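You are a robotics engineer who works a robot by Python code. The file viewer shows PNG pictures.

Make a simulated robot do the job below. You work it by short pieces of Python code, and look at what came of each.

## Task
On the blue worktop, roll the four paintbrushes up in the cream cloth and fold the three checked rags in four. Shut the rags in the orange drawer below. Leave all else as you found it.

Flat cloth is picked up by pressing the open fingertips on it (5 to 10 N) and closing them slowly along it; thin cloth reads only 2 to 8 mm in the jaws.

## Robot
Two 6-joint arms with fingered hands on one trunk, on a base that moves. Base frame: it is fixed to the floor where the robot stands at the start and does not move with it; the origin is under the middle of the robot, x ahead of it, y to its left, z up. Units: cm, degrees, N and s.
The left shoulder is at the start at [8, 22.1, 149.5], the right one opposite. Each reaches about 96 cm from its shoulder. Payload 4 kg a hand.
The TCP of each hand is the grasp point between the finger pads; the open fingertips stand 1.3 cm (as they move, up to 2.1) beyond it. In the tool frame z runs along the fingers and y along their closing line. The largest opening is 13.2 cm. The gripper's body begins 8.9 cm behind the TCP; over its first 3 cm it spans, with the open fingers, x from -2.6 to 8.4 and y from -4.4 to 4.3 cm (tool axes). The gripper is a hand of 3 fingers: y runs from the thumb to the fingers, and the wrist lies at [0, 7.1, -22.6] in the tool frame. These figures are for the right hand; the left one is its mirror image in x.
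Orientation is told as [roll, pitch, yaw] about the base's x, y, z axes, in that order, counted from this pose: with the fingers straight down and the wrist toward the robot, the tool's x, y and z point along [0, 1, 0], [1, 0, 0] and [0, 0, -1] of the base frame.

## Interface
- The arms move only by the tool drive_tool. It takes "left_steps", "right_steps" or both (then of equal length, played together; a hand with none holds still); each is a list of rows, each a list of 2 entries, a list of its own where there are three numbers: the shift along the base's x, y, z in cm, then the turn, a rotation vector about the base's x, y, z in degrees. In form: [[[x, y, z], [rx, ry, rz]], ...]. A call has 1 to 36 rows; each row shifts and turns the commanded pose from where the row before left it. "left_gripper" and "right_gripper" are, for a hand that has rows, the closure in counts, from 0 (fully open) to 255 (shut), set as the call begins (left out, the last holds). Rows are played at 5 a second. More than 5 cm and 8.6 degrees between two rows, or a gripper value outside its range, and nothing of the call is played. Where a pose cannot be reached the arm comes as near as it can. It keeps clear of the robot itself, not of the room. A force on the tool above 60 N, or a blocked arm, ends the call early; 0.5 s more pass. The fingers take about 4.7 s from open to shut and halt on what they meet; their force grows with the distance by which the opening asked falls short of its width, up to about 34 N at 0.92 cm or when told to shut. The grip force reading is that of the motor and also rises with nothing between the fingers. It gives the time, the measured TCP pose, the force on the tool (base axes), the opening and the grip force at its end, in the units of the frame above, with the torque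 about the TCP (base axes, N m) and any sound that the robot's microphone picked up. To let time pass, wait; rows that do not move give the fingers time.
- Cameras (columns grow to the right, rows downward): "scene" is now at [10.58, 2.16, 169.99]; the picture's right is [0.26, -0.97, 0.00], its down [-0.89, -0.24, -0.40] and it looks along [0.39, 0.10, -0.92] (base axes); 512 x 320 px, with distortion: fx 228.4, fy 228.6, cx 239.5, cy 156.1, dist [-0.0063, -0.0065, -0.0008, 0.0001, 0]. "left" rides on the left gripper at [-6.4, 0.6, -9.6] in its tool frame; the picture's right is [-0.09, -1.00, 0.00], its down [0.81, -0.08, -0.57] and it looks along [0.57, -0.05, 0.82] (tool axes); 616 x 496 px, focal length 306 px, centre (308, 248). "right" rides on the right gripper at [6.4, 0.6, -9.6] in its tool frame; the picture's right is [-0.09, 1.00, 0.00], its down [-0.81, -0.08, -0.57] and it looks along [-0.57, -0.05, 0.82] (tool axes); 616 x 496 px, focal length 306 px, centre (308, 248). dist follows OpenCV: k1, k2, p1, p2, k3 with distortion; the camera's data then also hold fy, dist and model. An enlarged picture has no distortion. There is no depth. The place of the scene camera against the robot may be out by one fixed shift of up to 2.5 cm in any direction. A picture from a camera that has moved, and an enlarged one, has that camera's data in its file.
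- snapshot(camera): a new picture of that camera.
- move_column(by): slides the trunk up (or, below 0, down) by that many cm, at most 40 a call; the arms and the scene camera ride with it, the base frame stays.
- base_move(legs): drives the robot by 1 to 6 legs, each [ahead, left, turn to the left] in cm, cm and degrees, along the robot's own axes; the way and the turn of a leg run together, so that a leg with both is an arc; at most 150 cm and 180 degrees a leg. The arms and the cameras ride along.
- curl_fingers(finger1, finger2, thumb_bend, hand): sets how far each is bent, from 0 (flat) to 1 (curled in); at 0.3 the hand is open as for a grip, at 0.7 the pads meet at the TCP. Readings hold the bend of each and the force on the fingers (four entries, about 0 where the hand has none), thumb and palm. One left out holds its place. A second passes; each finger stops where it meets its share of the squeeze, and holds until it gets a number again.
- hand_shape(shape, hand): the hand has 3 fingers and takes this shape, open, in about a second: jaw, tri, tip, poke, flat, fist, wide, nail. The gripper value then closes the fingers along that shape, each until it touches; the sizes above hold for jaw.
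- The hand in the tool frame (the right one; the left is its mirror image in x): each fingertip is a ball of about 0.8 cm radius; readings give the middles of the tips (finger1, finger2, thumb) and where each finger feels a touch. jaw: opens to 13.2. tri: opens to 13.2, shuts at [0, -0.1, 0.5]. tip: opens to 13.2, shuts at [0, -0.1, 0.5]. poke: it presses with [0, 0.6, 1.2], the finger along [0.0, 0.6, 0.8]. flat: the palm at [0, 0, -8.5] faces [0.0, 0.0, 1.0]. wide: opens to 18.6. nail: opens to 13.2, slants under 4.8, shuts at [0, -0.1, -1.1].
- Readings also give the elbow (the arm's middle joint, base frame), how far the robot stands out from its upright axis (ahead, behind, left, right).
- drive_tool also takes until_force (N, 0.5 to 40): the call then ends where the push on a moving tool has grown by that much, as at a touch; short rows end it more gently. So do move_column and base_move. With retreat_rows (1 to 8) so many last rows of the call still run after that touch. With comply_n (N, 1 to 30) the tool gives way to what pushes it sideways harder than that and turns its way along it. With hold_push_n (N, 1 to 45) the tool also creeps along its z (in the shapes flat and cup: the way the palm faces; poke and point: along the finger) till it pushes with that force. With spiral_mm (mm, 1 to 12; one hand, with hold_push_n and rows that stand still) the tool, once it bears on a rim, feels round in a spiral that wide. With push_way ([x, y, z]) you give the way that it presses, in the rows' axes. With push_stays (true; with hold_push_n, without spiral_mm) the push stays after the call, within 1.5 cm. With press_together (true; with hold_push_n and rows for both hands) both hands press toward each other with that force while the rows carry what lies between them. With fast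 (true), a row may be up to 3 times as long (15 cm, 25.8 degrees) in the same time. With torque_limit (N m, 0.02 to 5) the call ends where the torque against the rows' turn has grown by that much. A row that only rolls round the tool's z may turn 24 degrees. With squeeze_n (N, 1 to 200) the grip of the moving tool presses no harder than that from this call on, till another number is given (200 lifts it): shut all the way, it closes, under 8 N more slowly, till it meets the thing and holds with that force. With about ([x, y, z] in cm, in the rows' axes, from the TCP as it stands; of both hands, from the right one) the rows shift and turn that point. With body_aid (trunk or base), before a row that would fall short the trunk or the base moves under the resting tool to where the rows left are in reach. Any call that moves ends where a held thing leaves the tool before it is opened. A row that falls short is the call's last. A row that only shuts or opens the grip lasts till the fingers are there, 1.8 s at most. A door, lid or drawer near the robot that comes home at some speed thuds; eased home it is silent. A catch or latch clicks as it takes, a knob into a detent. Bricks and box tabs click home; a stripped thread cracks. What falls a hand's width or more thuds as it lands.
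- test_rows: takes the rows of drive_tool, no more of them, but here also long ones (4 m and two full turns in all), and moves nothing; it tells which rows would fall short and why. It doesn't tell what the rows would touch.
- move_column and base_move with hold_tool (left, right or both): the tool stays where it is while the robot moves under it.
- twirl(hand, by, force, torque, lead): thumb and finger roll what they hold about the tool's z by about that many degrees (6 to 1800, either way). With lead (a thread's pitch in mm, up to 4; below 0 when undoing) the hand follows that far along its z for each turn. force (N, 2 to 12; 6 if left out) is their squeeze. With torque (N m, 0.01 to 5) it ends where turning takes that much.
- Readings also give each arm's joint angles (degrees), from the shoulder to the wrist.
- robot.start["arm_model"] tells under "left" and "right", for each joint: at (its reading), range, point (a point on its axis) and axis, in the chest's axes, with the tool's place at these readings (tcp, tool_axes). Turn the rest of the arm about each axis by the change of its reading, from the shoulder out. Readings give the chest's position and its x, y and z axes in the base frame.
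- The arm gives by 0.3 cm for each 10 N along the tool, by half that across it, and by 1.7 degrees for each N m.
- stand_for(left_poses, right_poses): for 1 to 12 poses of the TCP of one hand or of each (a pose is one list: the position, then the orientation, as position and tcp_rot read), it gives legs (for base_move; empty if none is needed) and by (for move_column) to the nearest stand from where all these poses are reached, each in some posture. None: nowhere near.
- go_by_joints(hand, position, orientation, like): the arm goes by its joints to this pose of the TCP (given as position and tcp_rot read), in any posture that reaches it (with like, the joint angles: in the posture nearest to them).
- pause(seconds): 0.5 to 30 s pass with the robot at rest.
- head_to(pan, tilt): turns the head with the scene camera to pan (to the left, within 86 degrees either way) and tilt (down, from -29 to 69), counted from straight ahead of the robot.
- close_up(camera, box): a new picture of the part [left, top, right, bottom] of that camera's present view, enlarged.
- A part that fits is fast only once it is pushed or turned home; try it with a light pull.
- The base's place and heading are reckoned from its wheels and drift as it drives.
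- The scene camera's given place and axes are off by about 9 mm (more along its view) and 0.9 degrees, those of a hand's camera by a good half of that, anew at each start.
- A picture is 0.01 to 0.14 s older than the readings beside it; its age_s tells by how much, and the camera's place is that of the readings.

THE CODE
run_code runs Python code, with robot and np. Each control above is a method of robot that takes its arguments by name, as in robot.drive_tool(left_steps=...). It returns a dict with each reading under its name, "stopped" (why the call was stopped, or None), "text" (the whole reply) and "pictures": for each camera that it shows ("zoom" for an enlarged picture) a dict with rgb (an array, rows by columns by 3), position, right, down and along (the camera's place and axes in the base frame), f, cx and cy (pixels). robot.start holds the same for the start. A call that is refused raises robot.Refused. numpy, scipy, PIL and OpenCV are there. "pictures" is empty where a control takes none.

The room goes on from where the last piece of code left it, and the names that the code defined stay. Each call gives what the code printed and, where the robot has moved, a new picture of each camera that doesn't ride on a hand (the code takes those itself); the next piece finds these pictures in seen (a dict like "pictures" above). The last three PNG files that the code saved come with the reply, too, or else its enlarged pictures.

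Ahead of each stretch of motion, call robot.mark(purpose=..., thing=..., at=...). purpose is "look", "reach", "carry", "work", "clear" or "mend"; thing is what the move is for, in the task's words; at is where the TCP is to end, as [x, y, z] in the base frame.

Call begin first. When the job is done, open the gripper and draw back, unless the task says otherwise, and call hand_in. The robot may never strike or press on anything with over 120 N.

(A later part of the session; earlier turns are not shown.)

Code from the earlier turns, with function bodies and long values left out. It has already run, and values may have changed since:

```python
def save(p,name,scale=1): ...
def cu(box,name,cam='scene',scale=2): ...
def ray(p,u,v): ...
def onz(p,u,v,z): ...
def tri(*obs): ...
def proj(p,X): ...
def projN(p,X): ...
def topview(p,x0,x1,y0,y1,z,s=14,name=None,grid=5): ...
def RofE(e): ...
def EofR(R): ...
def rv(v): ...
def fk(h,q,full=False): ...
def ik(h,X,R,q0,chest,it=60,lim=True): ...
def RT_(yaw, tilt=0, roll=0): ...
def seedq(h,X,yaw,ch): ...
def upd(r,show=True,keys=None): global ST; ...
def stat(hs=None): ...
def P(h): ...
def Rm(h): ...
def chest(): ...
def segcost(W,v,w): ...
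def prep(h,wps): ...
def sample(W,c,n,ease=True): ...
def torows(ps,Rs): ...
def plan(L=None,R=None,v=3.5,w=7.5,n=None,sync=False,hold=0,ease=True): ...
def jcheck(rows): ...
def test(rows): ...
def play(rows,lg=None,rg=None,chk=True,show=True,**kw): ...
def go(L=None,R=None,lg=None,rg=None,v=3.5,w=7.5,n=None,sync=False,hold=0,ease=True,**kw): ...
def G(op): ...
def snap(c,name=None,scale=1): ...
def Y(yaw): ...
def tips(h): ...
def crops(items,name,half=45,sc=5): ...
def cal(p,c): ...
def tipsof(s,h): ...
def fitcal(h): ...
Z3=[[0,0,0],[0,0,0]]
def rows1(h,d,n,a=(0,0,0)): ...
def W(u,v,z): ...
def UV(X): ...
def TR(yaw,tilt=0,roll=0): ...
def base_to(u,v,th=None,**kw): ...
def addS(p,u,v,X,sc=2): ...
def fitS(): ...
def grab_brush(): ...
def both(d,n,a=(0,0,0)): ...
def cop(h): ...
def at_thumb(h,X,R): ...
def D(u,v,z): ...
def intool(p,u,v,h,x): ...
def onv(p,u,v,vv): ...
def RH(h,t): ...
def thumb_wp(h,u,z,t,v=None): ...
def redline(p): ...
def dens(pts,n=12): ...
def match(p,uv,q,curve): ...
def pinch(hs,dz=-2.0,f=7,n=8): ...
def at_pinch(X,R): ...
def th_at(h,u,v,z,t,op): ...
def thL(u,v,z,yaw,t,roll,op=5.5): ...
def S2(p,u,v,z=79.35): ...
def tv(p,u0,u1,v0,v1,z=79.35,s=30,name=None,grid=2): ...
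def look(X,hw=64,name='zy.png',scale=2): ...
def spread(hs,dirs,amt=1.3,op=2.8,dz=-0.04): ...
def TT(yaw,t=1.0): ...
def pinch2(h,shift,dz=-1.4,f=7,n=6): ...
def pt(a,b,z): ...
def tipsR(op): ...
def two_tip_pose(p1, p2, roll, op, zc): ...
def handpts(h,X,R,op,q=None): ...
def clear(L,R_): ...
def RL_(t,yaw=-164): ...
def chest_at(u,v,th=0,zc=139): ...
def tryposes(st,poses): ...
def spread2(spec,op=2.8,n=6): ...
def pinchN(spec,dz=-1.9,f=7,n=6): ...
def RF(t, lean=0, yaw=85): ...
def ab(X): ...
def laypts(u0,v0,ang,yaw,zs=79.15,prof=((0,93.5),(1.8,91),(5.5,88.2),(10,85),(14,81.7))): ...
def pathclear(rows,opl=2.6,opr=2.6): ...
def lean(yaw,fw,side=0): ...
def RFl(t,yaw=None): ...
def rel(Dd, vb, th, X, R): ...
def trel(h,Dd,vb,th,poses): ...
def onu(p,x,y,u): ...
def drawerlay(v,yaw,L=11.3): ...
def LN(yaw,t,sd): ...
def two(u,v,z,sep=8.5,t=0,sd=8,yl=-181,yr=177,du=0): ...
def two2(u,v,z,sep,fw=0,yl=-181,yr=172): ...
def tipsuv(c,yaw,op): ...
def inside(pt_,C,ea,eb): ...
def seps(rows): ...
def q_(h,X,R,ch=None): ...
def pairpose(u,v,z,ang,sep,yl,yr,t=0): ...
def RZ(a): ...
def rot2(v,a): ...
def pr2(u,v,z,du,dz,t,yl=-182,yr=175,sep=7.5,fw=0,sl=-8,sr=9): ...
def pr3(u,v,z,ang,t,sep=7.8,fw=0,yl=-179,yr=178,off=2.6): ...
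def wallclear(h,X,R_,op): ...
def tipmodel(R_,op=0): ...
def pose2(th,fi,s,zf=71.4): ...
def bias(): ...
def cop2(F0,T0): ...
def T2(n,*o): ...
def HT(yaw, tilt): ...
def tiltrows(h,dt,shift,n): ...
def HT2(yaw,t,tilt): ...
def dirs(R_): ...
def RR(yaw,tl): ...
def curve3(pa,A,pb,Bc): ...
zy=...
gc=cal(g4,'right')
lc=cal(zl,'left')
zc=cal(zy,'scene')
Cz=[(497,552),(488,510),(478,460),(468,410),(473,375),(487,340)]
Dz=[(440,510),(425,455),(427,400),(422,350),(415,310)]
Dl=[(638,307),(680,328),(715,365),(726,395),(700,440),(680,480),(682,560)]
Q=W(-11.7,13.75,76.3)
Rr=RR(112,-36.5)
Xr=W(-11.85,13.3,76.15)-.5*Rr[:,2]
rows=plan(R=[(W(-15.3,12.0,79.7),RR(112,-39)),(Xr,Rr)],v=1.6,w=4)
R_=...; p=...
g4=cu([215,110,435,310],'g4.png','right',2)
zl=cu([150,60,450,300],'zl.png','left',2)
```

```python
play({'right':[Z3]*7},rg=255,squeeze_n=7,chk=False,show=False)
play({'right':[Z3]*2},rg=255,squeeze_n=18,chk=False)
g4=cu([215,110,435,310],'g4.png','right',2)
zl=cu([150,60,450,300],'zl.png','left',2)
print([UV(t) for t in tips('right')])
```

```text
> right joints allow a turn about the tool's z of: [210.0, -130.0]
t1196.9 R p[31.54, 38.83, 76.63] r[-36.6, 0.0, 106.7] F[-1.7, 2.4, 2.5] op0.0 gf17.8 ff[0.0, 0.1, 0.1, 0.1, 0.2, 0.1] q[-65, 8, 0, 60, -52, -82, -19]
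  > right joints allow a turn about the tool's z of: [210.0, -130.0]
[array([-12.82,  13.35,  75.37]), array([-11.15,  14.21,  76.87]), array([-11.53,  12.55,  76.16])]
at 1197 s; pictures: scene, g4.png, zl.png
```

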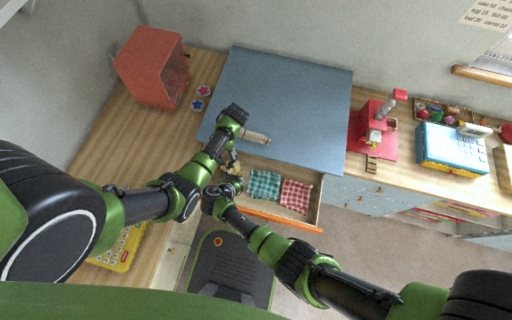

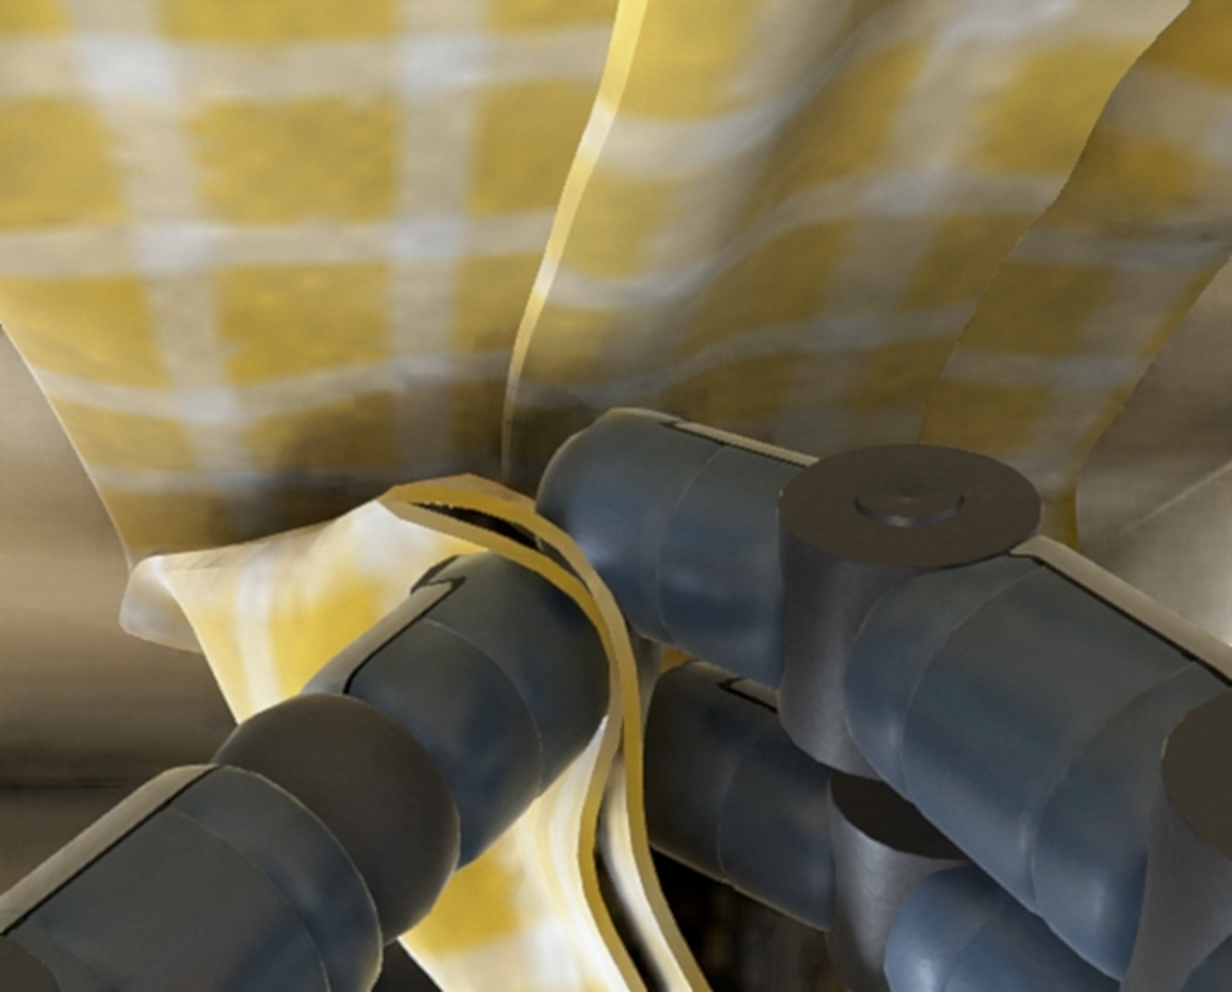

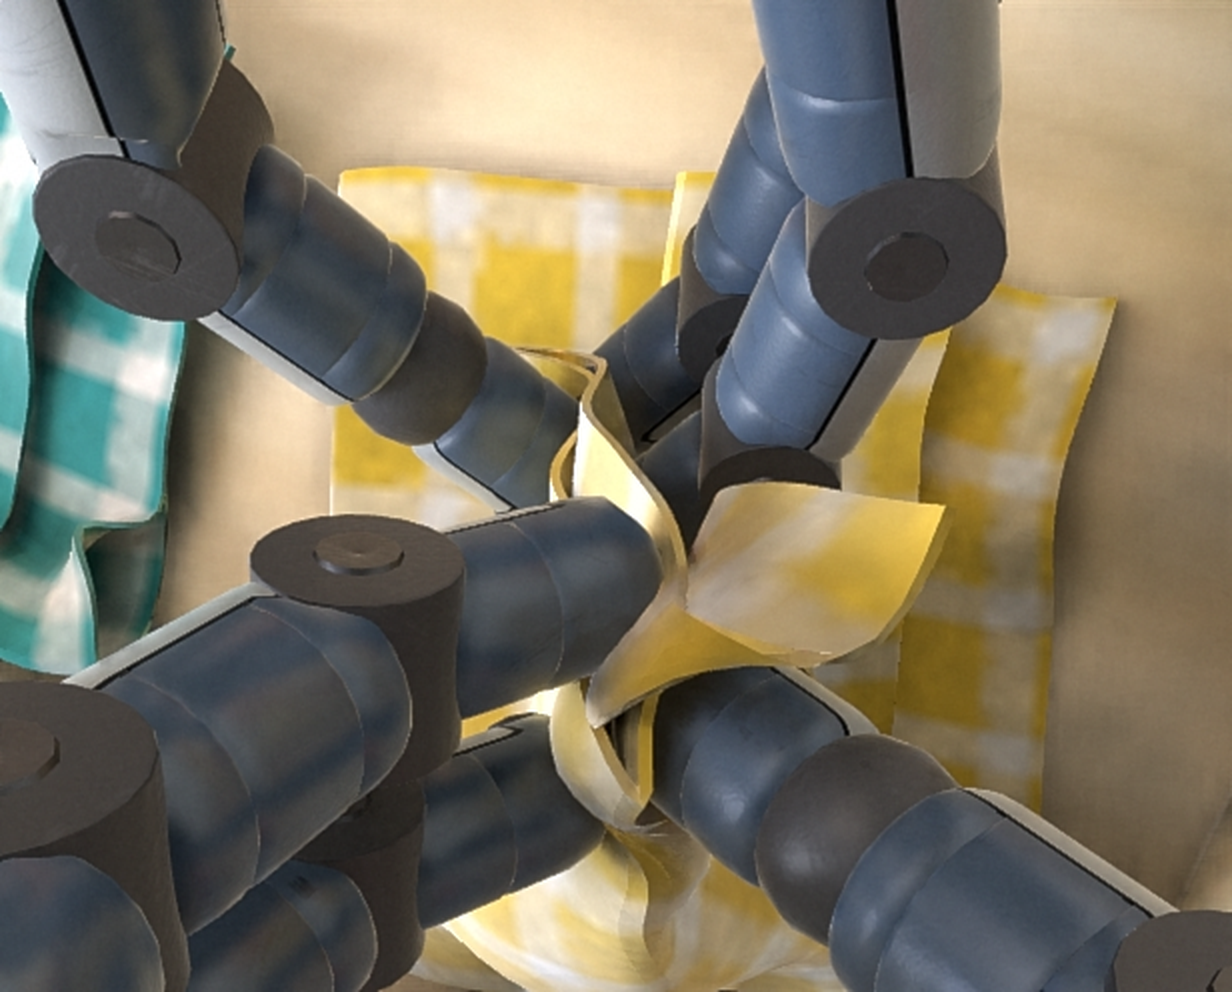

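```python
E0=np.array([-14.72,6.83]); an=np.radians(15); bh=np.array([np.cos(an),np.sin(an)]); ah=np.array([-np.sin(an),np.cos(an)])
def AB(a,b,z): return W(*(E0+a*ah+b*bh),z)
def tcp(Xt,R_): return Xt-.5*R_[:,2]
def rep(XL,RL,XR,RR_,opl=.2,opr=.2):
    c=clear((XL,RL,opl),(XR,RR_,opr))
    wl=wallclear('left',XL,RL,opl); wr=wallclear('right',XR,RR_,opr)
    print('gap',c[0],c[1:3],'d %.1f'%np.linalg.norm(XL+.5*RL[:,2]-XR-.5*RR_[:,2]),'lowR',c[4],'L',[float(x[0]) for x in wl[1:8:2]],wl[-1],'R',[float(x[0]) for x in wr[1:8:2]],wr[-1])
print('peel')
for lo in ((-80,-20,-20),(-70,-10,-30)):
  for ro in ((170,10,25),(185,0,35),(195,0,45),(160,20,25)):
    RL=lean(*lo);R2=lean(*ro); print(lo,ro,end=' '); rep(tcp(AB(8.8,11.3,80.9),RL),RL,tcp(AB(3.6,10.8,81.3),R2),R2)
print('end')
for lo in ((-80,0,-12),(-60,0,-18),(-70,-15,-15)):
  for ro in ((170,15,30),(185,15,35),(195,10,45),(160,20,25)):
    RL=lean(*lo);R2=lean(*ro); print(lo,ro,end=' '); rep(tcp(AB(9.3,2.2,73.8),RL),RL,tcp(AB(4.0,1.7,74.6),R2),R2,2.0)
```

```text
peel
(-80, -20, -20) (170, 10, 25) gap 1.4 (6, 5) d 5.2 lowR 81.6 L [15.5, 16.1, 5.0, 3.5] [  -4.   17.    0.   62.  -18. -106.  -81.] R [13.5, 13.8, 9.9, 3.4] [ -42.    2.    0.   79.  -34.  -37. -101.]
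(-80, -20, -20) (185, 0, 35) gap 1.5 (6, 5) d 5.2 lowR 81.4 L [15.5, 16.1, 5.0, 3.5] [  -4.   17.    0.   62.  -18. -106.  -81.] R [14.2, 14.5, 10.2, 3.4] [ -33.    2.    0.   76.    9.  -25. -146.]
(-80, -20, -20) (195, 0, 45) gap 1.8 (6, 5) d 5.2 lowR 80.7 L [15.5, 16.1, 5.0, 3.5] [  -4.   17.    0.   62.  -18. -106.  -81.] R [13.9, 14.3, 10.4, 3.5] [ -27.    2.    0.   70.   66.  -20. -204.]
(-80, -20, -20) (160, 20, 25) gap 1.4 (6, 5) d 5.2 lowR 81.3 L [15.5, 16.1, 5.0, 3.5] [  -4.   17.    0.   62.  -18. -106.  -81.] R [12.7, 12.9, 9.8, 3.5] [-47.   0.   0.  78. -54. -40. -76.]
(-70, -10, -30) (170, 10, 25) gap 1.4 (5, 5) d 5.2 lowR 81.6 L [15.5, 16.0, 4.6, 3.5] [   1.   11.    0.   70.   -9. -104.  -76.] R [13.5, 13.8, 9.9, 3.4] [ -42.    2.    0.   79.  -34.  -37. -101.]
(-70, -10, -30) (185, 0, 35) gap 1.6 (5, 5) d 5.2 lowR 81.4 L [15.5, 16.0, 4.6, 3.5] [   1.   11.    0.   70.   -9. -104.  -76.] R [14.2, 14.5, 10.2, 3.4] [ -33.    2.    0.   76.    9.  -25. -146.]
(-70, -10, -30) (195, 0, 45) gap 1.8 (5, 5) d 5.2 lowR 80.7 L [15.5, 16.0, 4.6, 3.5] [   1.   11.    0.   70.   -9. -104.  -76.] R [13.9, 14.3, 10.4, 3.5] [ -27.    2.    0.   70.   66.  -20. -204.]
(-70, -10, -30) (160, 20, 25) gap 1.3 (5, 5) d 5.2 lowR 81.3 L [15.5, 16.0, 4.6, 3.5] [   1.   11.    0.   70.   -9. -104.  -76.] R [12.7, 12.9, 9.8, 3.5] [-47.   0.   0.  78. -54. -40. -76.]
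end
(-80, 0, -12) (170, 15, 30) gap 0.4 (6, 6) d 5.4 lowR 74.5 L [5.5, 4.7, 0.8, 11.0] [-16.  -6.   0.  82. -24. -90. -61.] R [2.1, 2.9, 10.6, 9.3] [-50.  -8.   0.  73. -67. -28. -60.]
(-80, 0, -12) (185, 15, 35) gap 0.5 (6, 5) d 5.4 lowR 74.0 L [5.5, 4.7, 0.8, 11.0] [-16.  -6.   0.  82. -24. -90. -61.] R [2.2, 2.8, 10.9, 9.4] [ -45.   -9.    0.   71. -108.  -12.  -31.]
(-80, 0, -12) (195, 10, 45) gap 0.6 (6, 5) d 5.4 lowR 73.6 L [5.5, 4.7, 0.8, 11.0] [-16.  -6.   0.  82. -24. -90. -61.] R [2.4, 3.2, 11.1, 9.0] [ -35.   -7.    0.   64. -210.  -17.   67.]
(-80, 0, -12) (160, 20, 25) gap -0.1 (6, 6) d 5.4 lowR 74.6 L [5.5, 4.7, 0.8, 11.0] [-16.  -6.   0.  82. -24. -90. -61.] R [1.7, 2.5, 10.5, 9.9] [-56.  -6.   0.  72. -68. -43. -53.]
(-60, 0, -18) (170, 15, 30) gap 0.5 (5, 5) d 5.4 lowR 74.5 L [3.9, 4.8, 0.7, 9.6] [-10.  -4.   0.  79. -14. -97. -53.] R [2.1, 2.9, 10.6, 9.3] [-50.  -8.   0.  73. -67. -28. -60.]
(-60, 0, -18) (185, 15, 35) gap 0.7 (5, 5) d 5.4 lowR 74.0 L [3.9, 4.8, 0.7, 9.6] [-10.  -4.   0.  79. -14. -97. -53.] R [2.2, 2.8, 10.9, 9.4] [ -45.   -9.    0.   71. -108.  -12.  -31.]
(-60, 0, -18) (195, 10, 45) gap 1.0 (5, 5) d 5.4 lowR 73.6 L [3.9, 4.8, 0.7, 9.6] [-10.  -4.   0.  79. -14. -97. -53.] R [2.4, 3.2, 11.1, 9.0] [ -35.   -7.    0.   64. -210.  -17.   67.]
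(-60, 0, -18) (160, 20, 25) gap 0.4 (5, 5) d 5.4 lowR 74.6 L [3.9, 4.8, 0.7, 9.6] [-10.  -4.   0.  79. -14. -97. -53.] R [1.7, 2.5, 10.5, 9.9] [-56.  -6.   0.  72. -68. -43. -53.]
(-70, -15, -15) (170, 15, 30) gap 0.6 (6, 5) d 5.4 lowR 74.5 L [5.6, 6.5, 0.8, 8.7] [ -11.    5.    0.   66.  -17. -103.  -63.] R [2.1, 2.9, 10.6, 9.3] [-50.  -8.   0.  73. -67. -28. -60.]
(-70, -15, -15) (185, 15, 35) gap 0.8 (5, 5) d 5.4 lowR 74.0 L [5.6, 6.5, 0.8, 8.7] [ -11.    5.    0.   66.  -17. -103.  -63.] R [2.2, 2.8, 10.9, 9.4] [ -45.   -9.    0.   71. -108.  -12.  -31.]
(-70, -15, -15) (195, 10, 45) gap 1.0 (6, 5) d 5.4 lowR 73.6 L [5.6, 6.5, 0.8, 8.7] [ -11.    5.    0.   66.  -17. -103.  -63.] R [2.4, 3.2, 11.1, 9.0] [ -35.   -7.    0.   64. -210.  -17.   67.]
(-70, -15, -15) (160, 20, 25) gap 0.5 (6, 5) d 5.4 lowR 74.6 L [5.6, 6.5, 0.8, 8.7] [ -11.    5.    0.   66.  -17. -103.  -63.] R [1.7, 2.5, 10.5, 9.9] [-56.  -6.   0.  72. -68. -43. -53.]
at 1197 s; pictures: none, as the robot has not moved
```

```python
robot.mark(purpose='mend',thing='yellow rag',at=AB(8.8,11.3,81.3).tolist())
Ls=[(W(-8.4,16.2,81.6),lean(-79,-20,-18)),(W(-7.2,17.2,81.4),lean(-77,-18,-21)),(AB(8.8,11.3,80.9),lean(-75,-16,-24))]
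off=[D(-1.9,-3.5,-3.7),D(-.7,-4.7,-2.0),D(.7,-5.15,.2)]
Ro=[lean(132,28,19),lean(152,19,25),lean(168,12,28)]
rows=plan(L=[(tcp(x,r),r) for x,r in Ls],R=[(tcp(x+o,r),r) for (x,_),o,r in zip(Ls,off,Ro)],v=1.2,w=4,sync=True)
def dists(rows):
    pL,RL,pR,R2=P('left'),Rm('left'),P('right'),Rm('right'); o=[]
    for (d1,a1),(d2,a2) in zip(rows['left'],rows['right']):
        pL=pL+d1;RL=rv(a1)@RL;pR=pR+d2;R2=rv(a2)@R2; o.append(round(float(np.linalg.norm(pL+.5*RL[:,2]-pR-.5*R2[:,2])),1))
    return o
pc=pathclear(rows,.2,.2); print(np.round(pc,1),dists(rows)); jcheck(rows)
if min(pc)>.8 and test(rows):
    play(rows,chk=False,until_force=9)
    g4=snap('right','g4.png',2)
    zl=snap('left','zl.png',2)
    zy=look(W(-10,15,76),32,'zy.png')
```

```text
[2.3 2.4 2.3 2.2 2.1 2.1 2.  1.9 1.9 1.8 1.8 1.6 1.5 1.3 1.2 1.3 1.4] [5.9, 5.8, 5.8, 5.7, 5.6, 5.5, 5.4, 5.4, 5.3, 5.3, 5.2, 5.2, 5.1, 5.1, 5.1, 5.1, 5.2]
  jc left 17 min [ -11.   13.    0.   66.  -20. -112.  -78.] max [  -2.   15.    0.   68.  -14. -106.  -78.] minabsJ6 106.0 err 0.0
  jc right 17 min [-64.  -1.   0.  60. -59. -81. -96.] max [-42.   8.   0.  78. -37. -33. -20.] minabsJ6 33.0 err 0.0
t1201.6 L p[38.36, 43.3, 81.58] r[-22.9, -18.0, -73.4] F[2.2, -6.6, 5.7] op0.0 gf17.4 ff[0.0, 0.0, 0.1, 0.0, 0.1, 0.1] q[-2, 15, 0, 66, -14, -107, -78]
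t1201.6 R p[38.04, 37.99, 81.28] r[-29.2, 6.6, 163.9] F[-4.7, 5.3, -4.1] op0.0 gf18.6 ff[0.0, 0.0, 0.0, 0.0, 0.0, 0.0] q[-42, 0, 0, 79, -38, -34, -94]
  > left joints allow a turn about the tool's z of: [90.0, -20.0]
  > right joints allow a turn about the tool's z of: [310.0, -20.0]
at 1202 s; pictures: scene, g4.png, zl.png, zy.png
```

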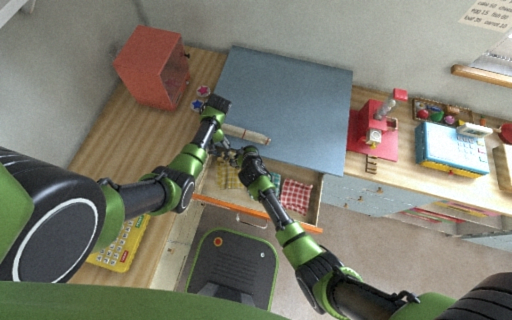

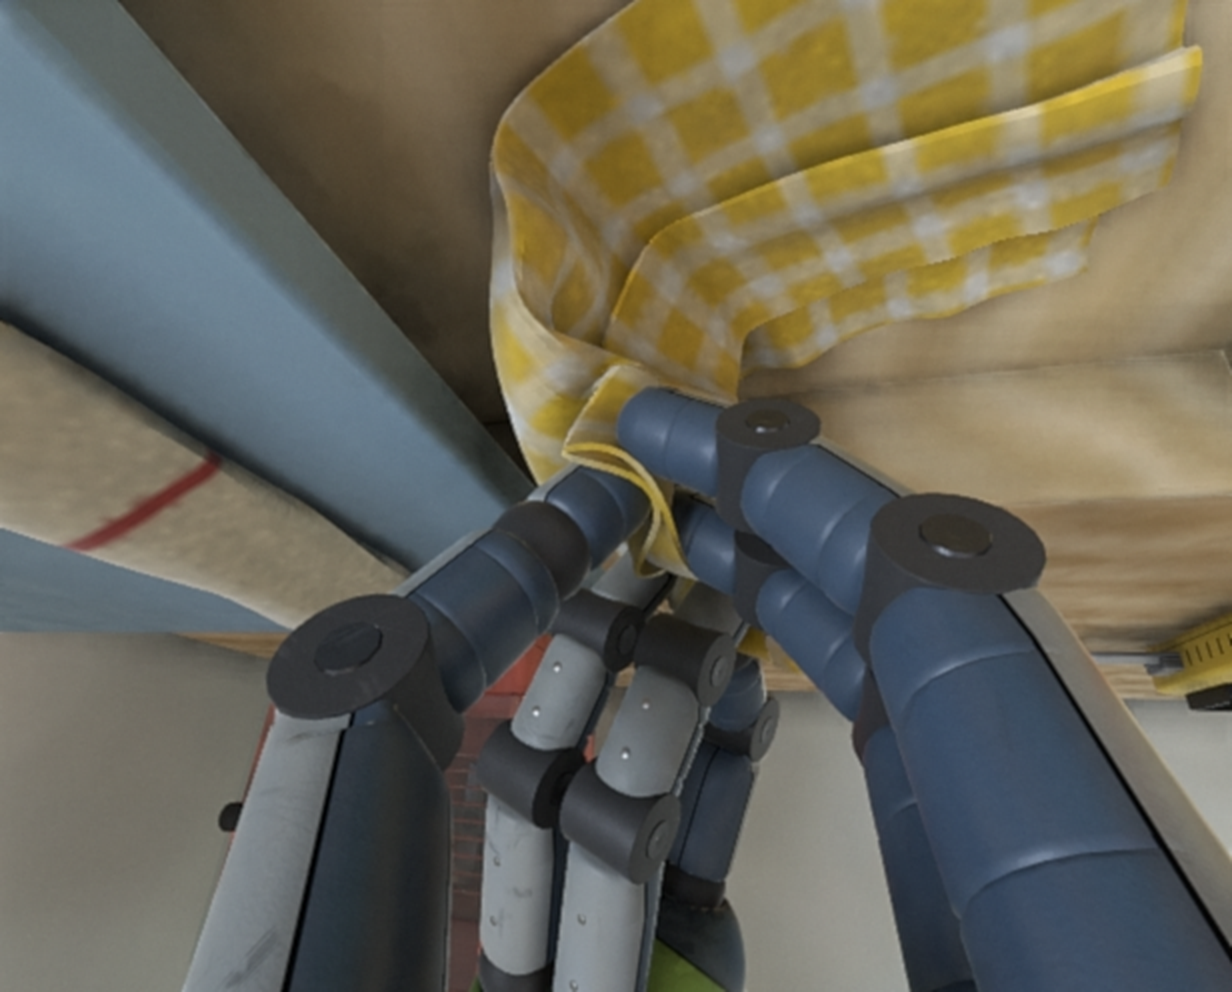

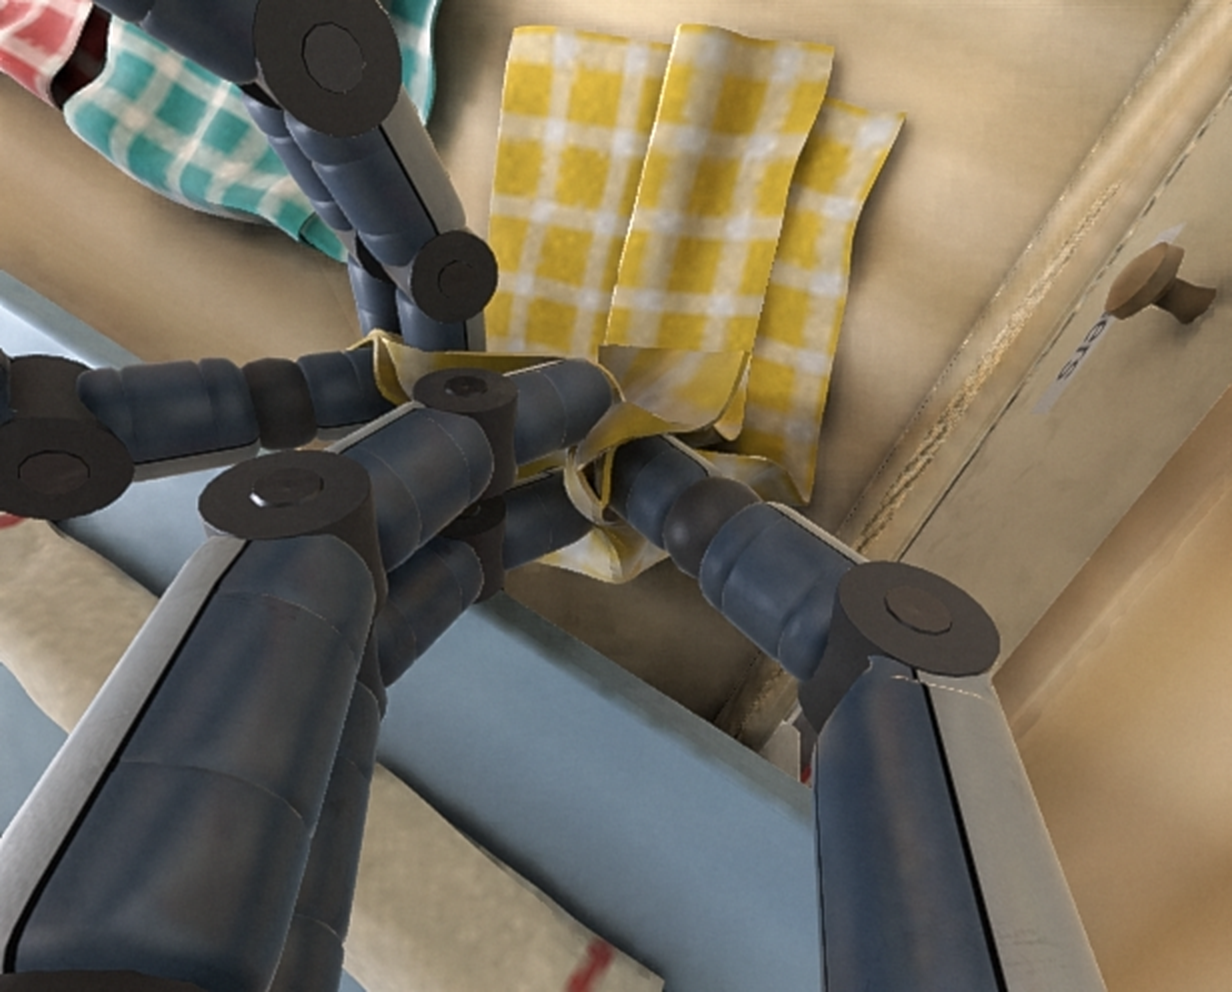

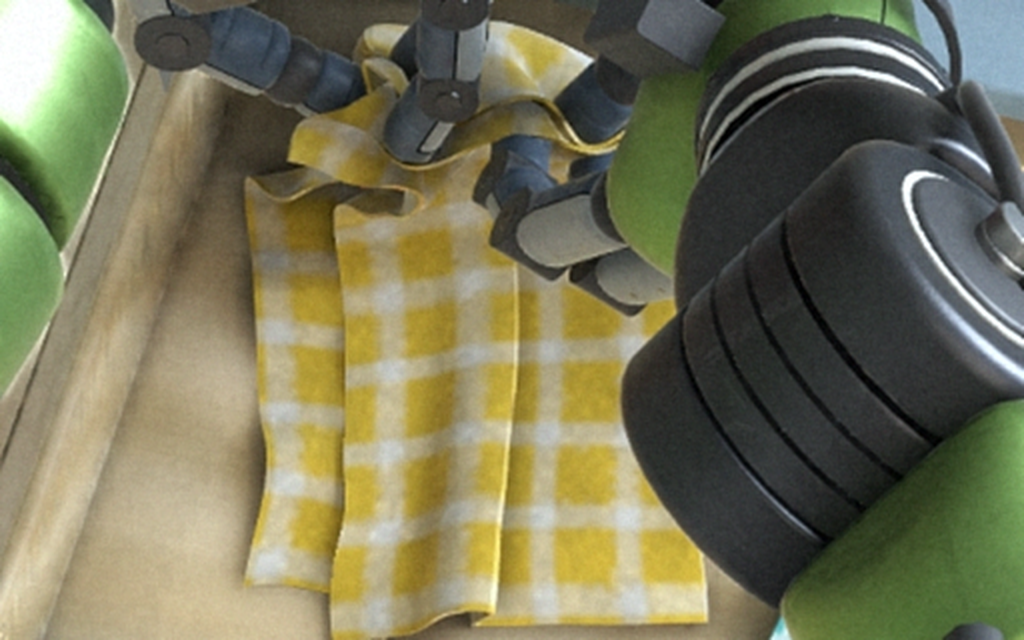

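```python
gs=cal(g4,'right'); lc=cal(zl,'left'); zc=cal(zy,'scene')
def ab(X): d=np.array(X[:2])-E0; return np.round([d@ah,d@bh,X[2]],2)
pts={}
pts['S']=T2('S',(lc,810,500),(zc,247,180))
pts['Sin']=T2('Sin',(lc,733,438),(zc,335,210))
pts['A']=T2('A',(lc,907,113),(zc,246,583))
pts['B']=T2('B',(lc,833,46),(gs,1172,182))
pts['E']=T2('E',(lc,513,27),(zc,707,622))
for z in (72,72.5,73,73.5): print('K',z,ab(UV(onz(gs,497/2,140/2,z))))
print('tube low',ab(UV(onz(gs,635/2,0,72))),ab(UV(onz(gs,530/2,85/2,72))))
for k,v in pts.items(): print(k,ab(v))
print([ab(UV(t)) for t in tips('left')],[ab(UV(t)) for t in tips('right')])
```

```text
S [-6.11 22.54 73.57] [0.06 0.06]
Sin [-6.71 19.69 74.6 ] [0.06 0.06]
A [-16.84  19.27  71.63] [0.01 0.01]
B [-17.66  16.45  71.61] [0.04 0.04]
E [-14.55   6.72  71.74] [0.03 0.03]
K 72 [ 1.08 13.81 72.  ]
K 72.5 [ 0.84 13.51 72.5 ]
K 73 [ 0.6  13.22 73.  ]
K 73.5 [ 0.36 12.92 73.5 ]
tube low [ 0.08  9.42 72.  ] [ 0.41 12.28 72.  ]
S [12.95 12.38 73.57]
Sin [10.35 11.07 74.6 ]
A [12.56  1.18 71.63]
B [10.05 -0.35 71.61]
E [-0.15  0.14 71.74]
[array([ 7.87, 10.37, 81.64]), array([ 7.82, 12.66, 80.9 ]), array([ 9.3 , 11.32, 81.11])] [array([ 3.02,  9.83, 80.13]), array([ 4.99, 10.47, 81.29]), array([ 3.47, 11.22, 80.94])]
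at 1202 s; pictures: none, as the robot has not moved
```

```python
robot.mark(purpose='mend',thing='yellow rag',at=AB(9.3,2.9,75).tolist())
def DA(a,b,z): return AB(a,b,z)-AB(0,0,0)
Lp=[(8.7,10.2,79.9),(8.9,7.7,78.9),(9.1,5.5,77.2),(9.2,3.9,75.6),(9.3,3.0,74.7)]
fr=np.array([.1,.35,.6,.85,1])
Lo=[lean(-75+7*f,-16+4*f,-24+3*f) for f in fr]; Ro=[lean(168+2*f,12+2*f,28+3*f) for f in fr]
o=DA(-4.75,-.6,-.25)
rows=plan(L=[(tcp(AB(*x),r),r) for x,r in zip(Lp,Lo)],R=[(tcp(AB(*x)+o,r),r) for x,r in zip(Lp,Ro)],v=.9,w=4,sync=True)
pc=pathclear(rows,.2,.2); print(np.round(pc,1),dists(rows)); jcheck(rows)
rep(tcp(AB(*Lp[-1]),Lo[-1]),Lo[-1],tcp(AB(*Lp[-1])+o,Ro[-1]),Ro[-1],2.0)
if min(pc)>.35 and test(rows):
    play(rows,chk=False)
    g4=snap('right','g4.png',2)
    zl=snap('left','zl.png',2)
    zy=look(W(-10,15,73),32,'zy.png')
```

```text
[1.1 1.  1.  0.9 0.9 0.9 0.9 0.9 0.9 0.9 0.9 0.9 0.9 0.9 0.9] [4.9, 4.8, 4.8, 4.8, 4.8, 4.8, 4.8, 4.8, 4.8, 4.8, 4.8, 4.8, 4.8, 4.8, 4.8]
  jc left 15 min [  -7.    3.    0.   65.  -14. -106.  -78.] max [  -2.   15.    0.   71.  -13. -102.  -65.] minabsJ6 102.0 err 0.0
  jc right 15 min [-49.  -7.   0.  72. -65. -33. -94.] max [-42.   1.   0.  78. -39. -26. -61.] minabsJ6 26.0 err 0.0
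gap 0.1 (5, 5) d 4.8 lowR 74.4 L [6.0, 6.8, 0.6, 8.2] [  -7.    3.    0.   70.  -13. -102.  -65.] R [2.6, 3.5, 9.9, 8.7] [-49.  -7.   0.  72. -66. -26. -61.]
t1205.0 L p[29.92, 42.6, 75.23] r[-19.6, -14.7, -68.9] F[1.9, -5.8, 6.4] op0.0 gf17.8 ff[0.0, 0.0, 0.0, 0.1, 0.1, 0.0] q[-7, 3, 0, 71, -13, -102, -65]
t1205.0 R p[29.83, 37.36, 74.86] r[-32.6, 8.5, 165.8] F[-3.1, 4.8, -3.8] op0.0 gf18.5 ff[0.0, 0.0, 0.0, 0.0, 0.1, 0.0] q[-49, -7, 0, 72, -65, -26, -62]
  > left joints allow a turn about the tool's z of: [100.0, -40.0]
  > right joints allow a turn about the tool's z of: [310.0, -20.0]
at 1205 s; pictures: scene, g4.png, zl.png, zy.png
```

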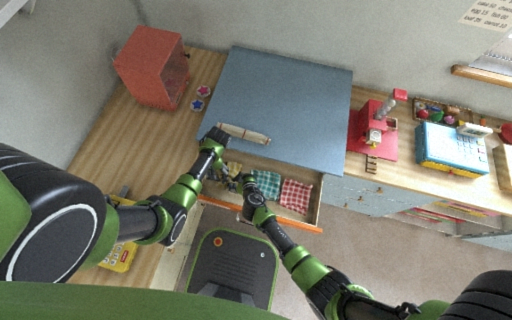

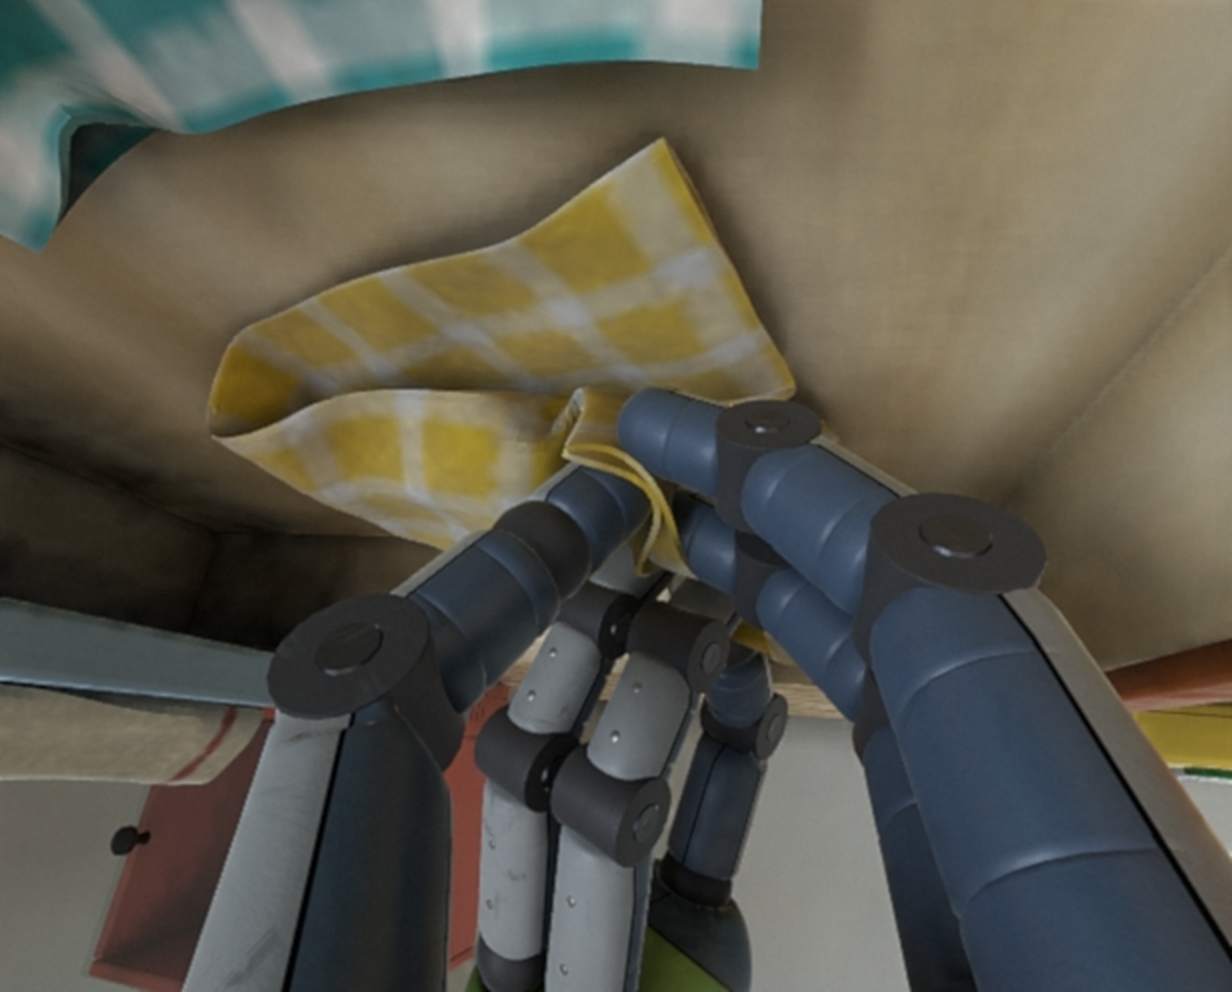

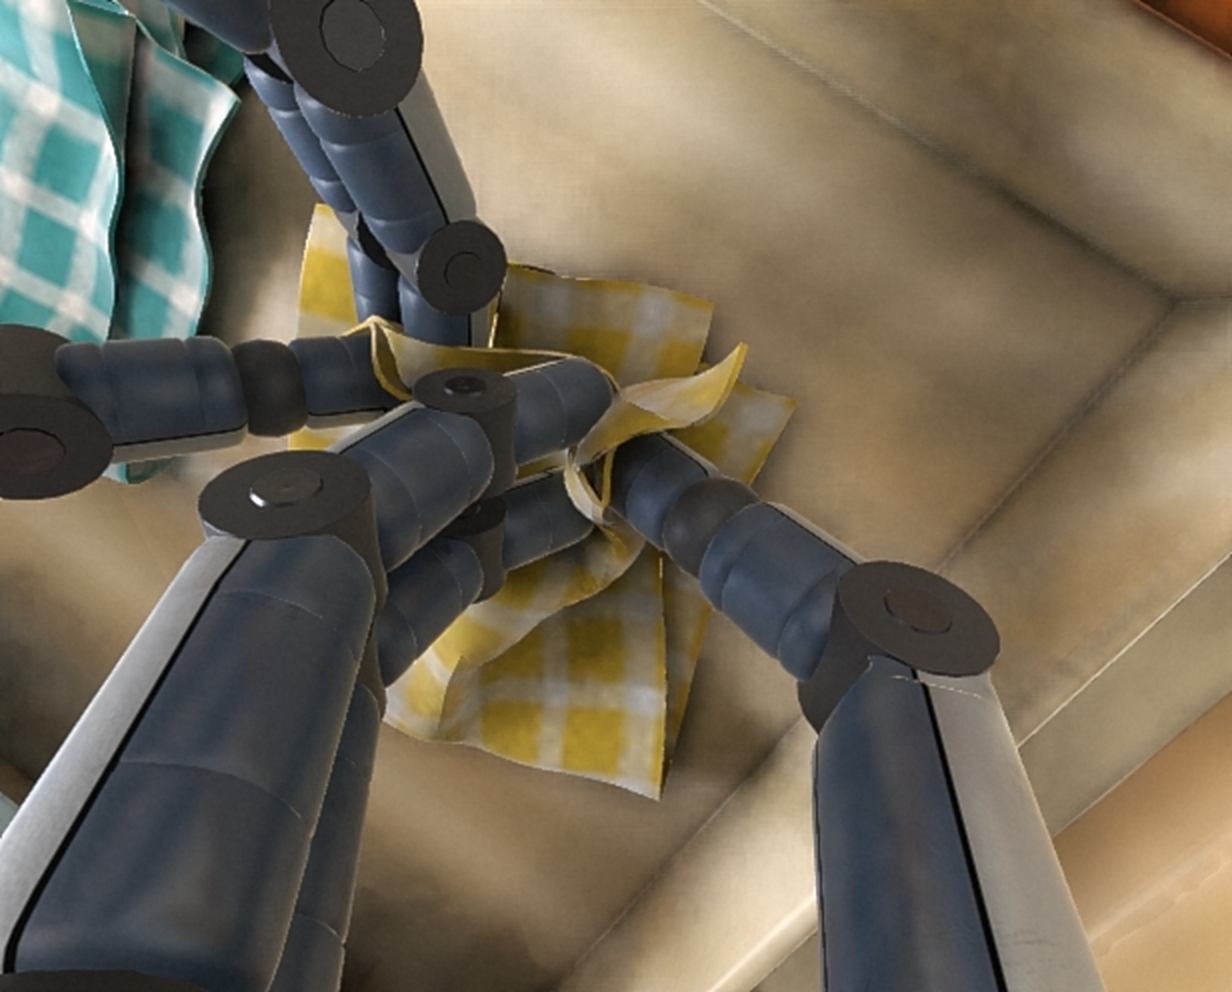

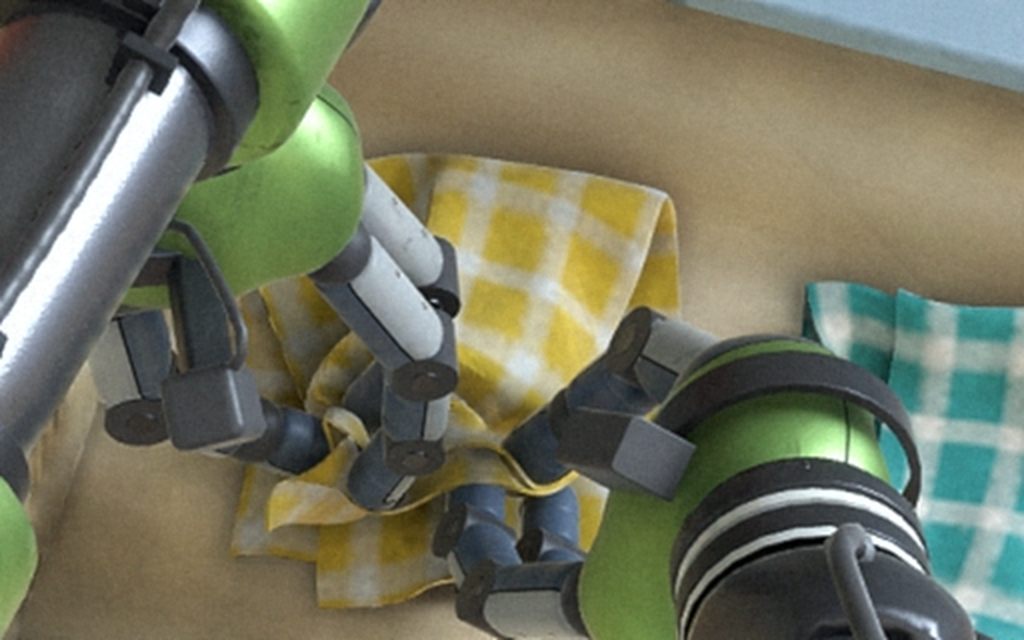

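```python
robot.mark(purpose='clear',thing='yellow rag',at=W(-13,19.5,84).tolist())
play(rows1('left',DA(-.1,0,.8),2),chk=False)
X0=P('left');R0=Rm('left')
for d,op in ((DA(.45,0,.3),1.0),(DA(.9,0,.7),2.0),(DA(1.3,0,1.2),2.8),(DA(2,.5,4),2.8)):
    rep(X0+d,R0,P('right'),Rm('right'),op)
```

```text
t1206.0 L p[29.84, 42.58, 75.85] r[-19.5, -14.4, -69.0] F[1.2, -3.0, 2.2] op0.0 gf18.1 ff[0.0, 0.0, 0.0, 0.1, 0.2, 0.0] q[-7, 2, 0, 73, -14, -103, -65]
  > left joints allow a turn about the tool's z of: [100.0, -30.0]
gap 1.3 (5, 5) d 5.4 lowR 74.5 L [6.2, 6.9, 1.4, 8.6] [  -6.    2.    0.   73.  -14. -103.  -66.] R [2.7, 3.5, 10.0, 8.6] [-49.  -7.   0.  72. -65. -26. -62.]
gap 1.6 (5, 5) d 5.9 lowR 74.5 L [5.9, 6.7, 1.4, 8.7] [  -5.    2.    0.   75.  -14. -104.  -67.] R [2.7, 3.5, 10.0, 8.6] [-49.  -7.   0.  72. -65. -26. -62.]
gap 2.0 (5, 5) d 6.5 lowR 74.5 L [5.7, 6.5, 0.9, 8.8] [  -5.    1.    0.   76.  -15. -105.  -68.] R [2.7, 3.5, 10.0, 8.6] [-49.  -7.   0.  72. -65. -26. -62.]
gap 4.1 (5, 6) d 8.4 lowR 74.5 L [6.8, 7.3, 3.0, 9.7] [  -4.    0.    0.   82.  -16. -109.  -71.] R [2.7, 3.5, 10.0, 8.6] [-49.  -7.   0.  72. -65. -26. -62.]
at 1206 s; pictures: scene
```

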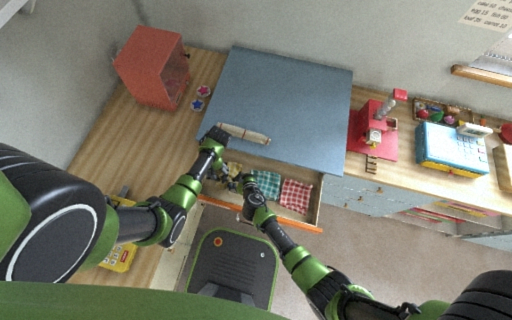

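```python
rows={'left':[Z3]+rows1('left',DA(.9,0,.5),4)['left']+[Z3]}
play(rows,lg=G(2.6),chk=False,show=False)
X0=P('left')
go(L=[(X0+DA(.7,0,2.5),None),(X0+DA(1.8,.8,7),lean(-78,0,-14))],v=1.6,w=4)
g4=snap('right','g4.png',2)
zl=cu([130,60,480,340],'zl.png','left',2)
zy=look(W(-10,15,73),32,'zy.png')
```

```text
> left joints allow a turn about the tool's z of: [100.0, -30.0]
t1210.3 L p[30.12, 45.35, 83.25] r[-3.1, -13.8, -83.0] F[0.3, -0.9, 0.6] op2.69 gf0.0 ff[0.0, 0.1, 0.0, 0.0, 0.1, 0.1] q[-9, -10, 0, 100, -24, -102, -72]
  > left joints allow a turn about the tool's z of: [90.0, -20.0]
at 1210 s; pictures: scene, g4.png, zl.png, zy.png
```

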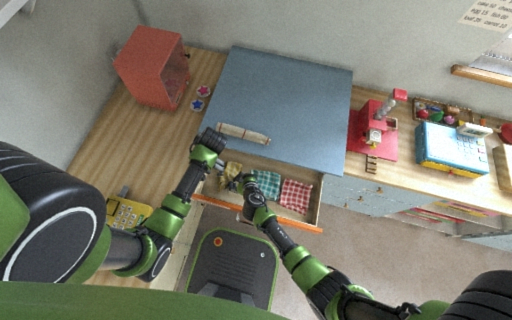

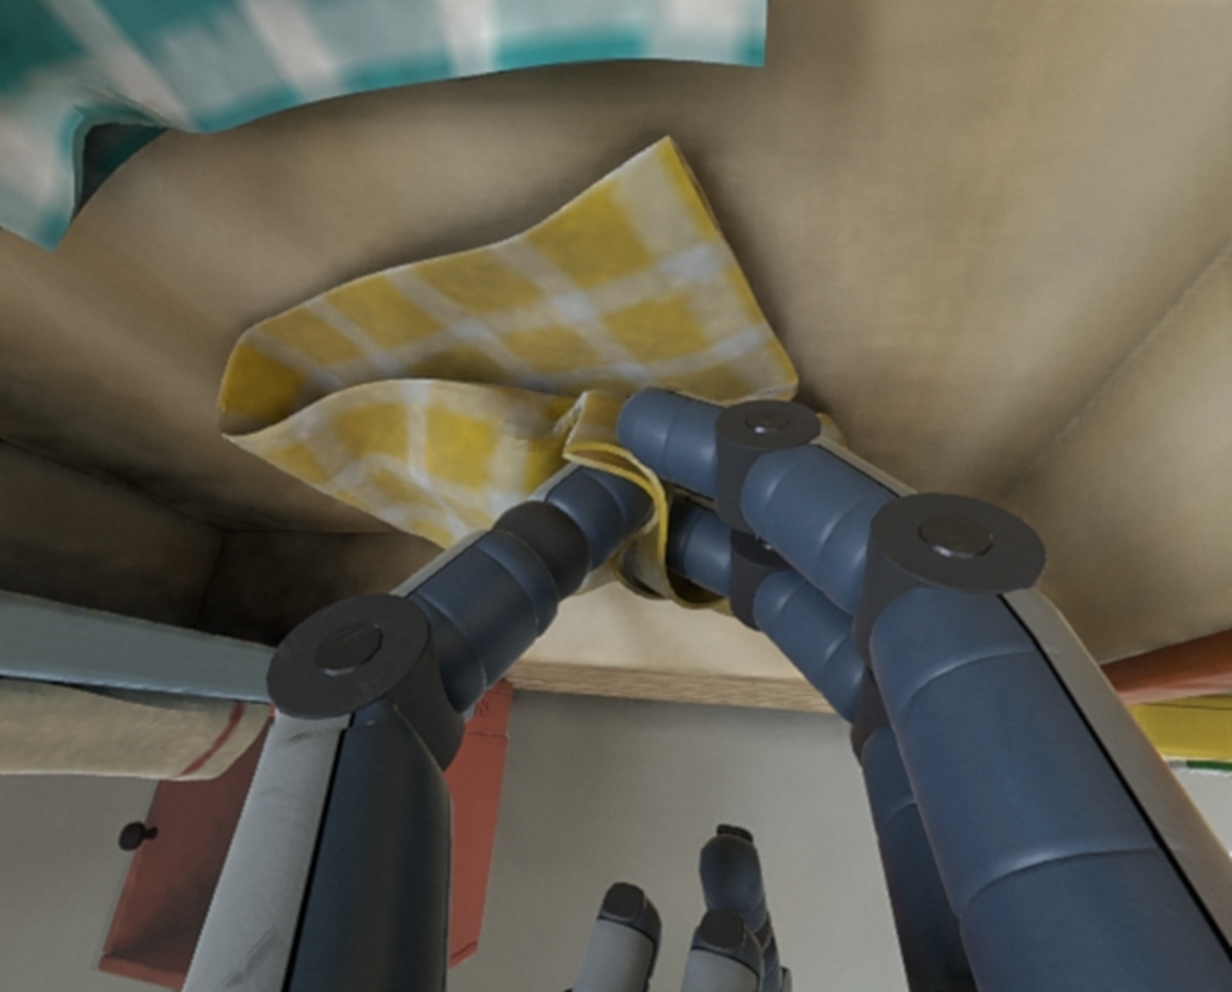

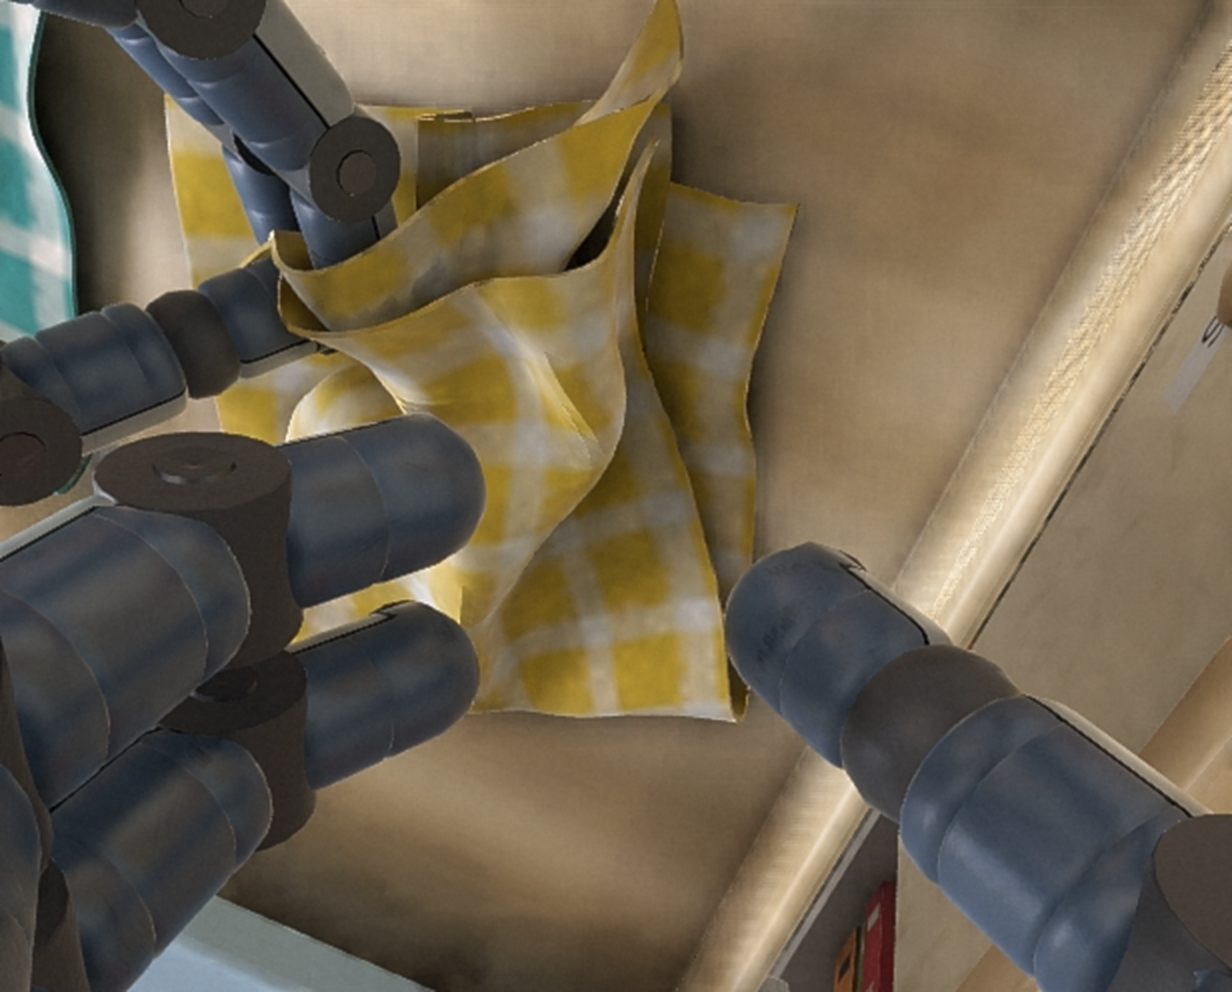

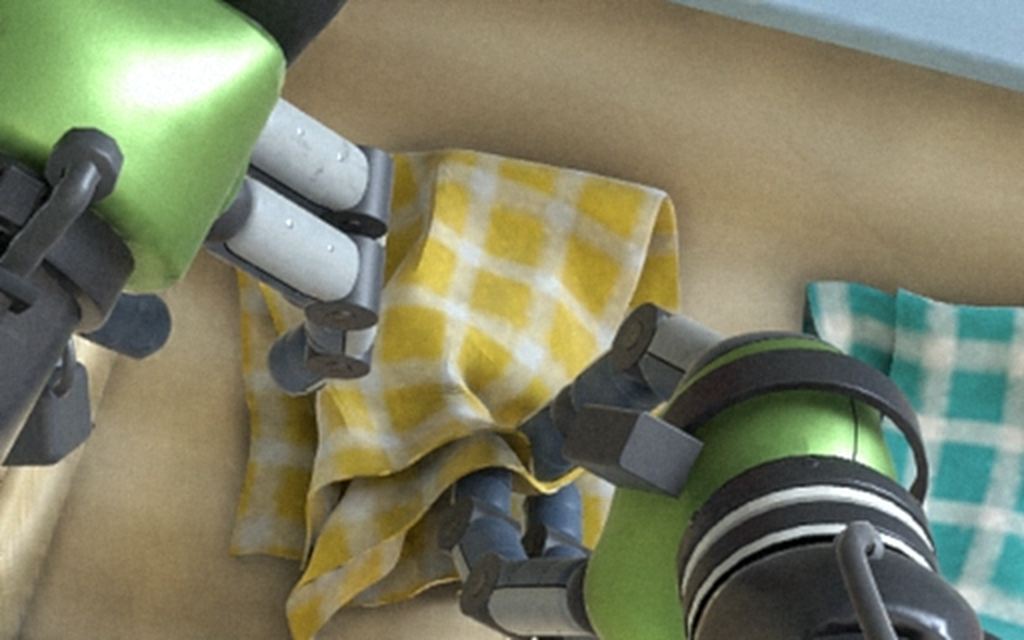

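```python
zl=cu([130,30,480,310],'zl.png','left',2)
zy=look(W(-13,15,73),32,'zy.png')
```

```text
at 1210 s; pictures: zl.png, zy.png
```

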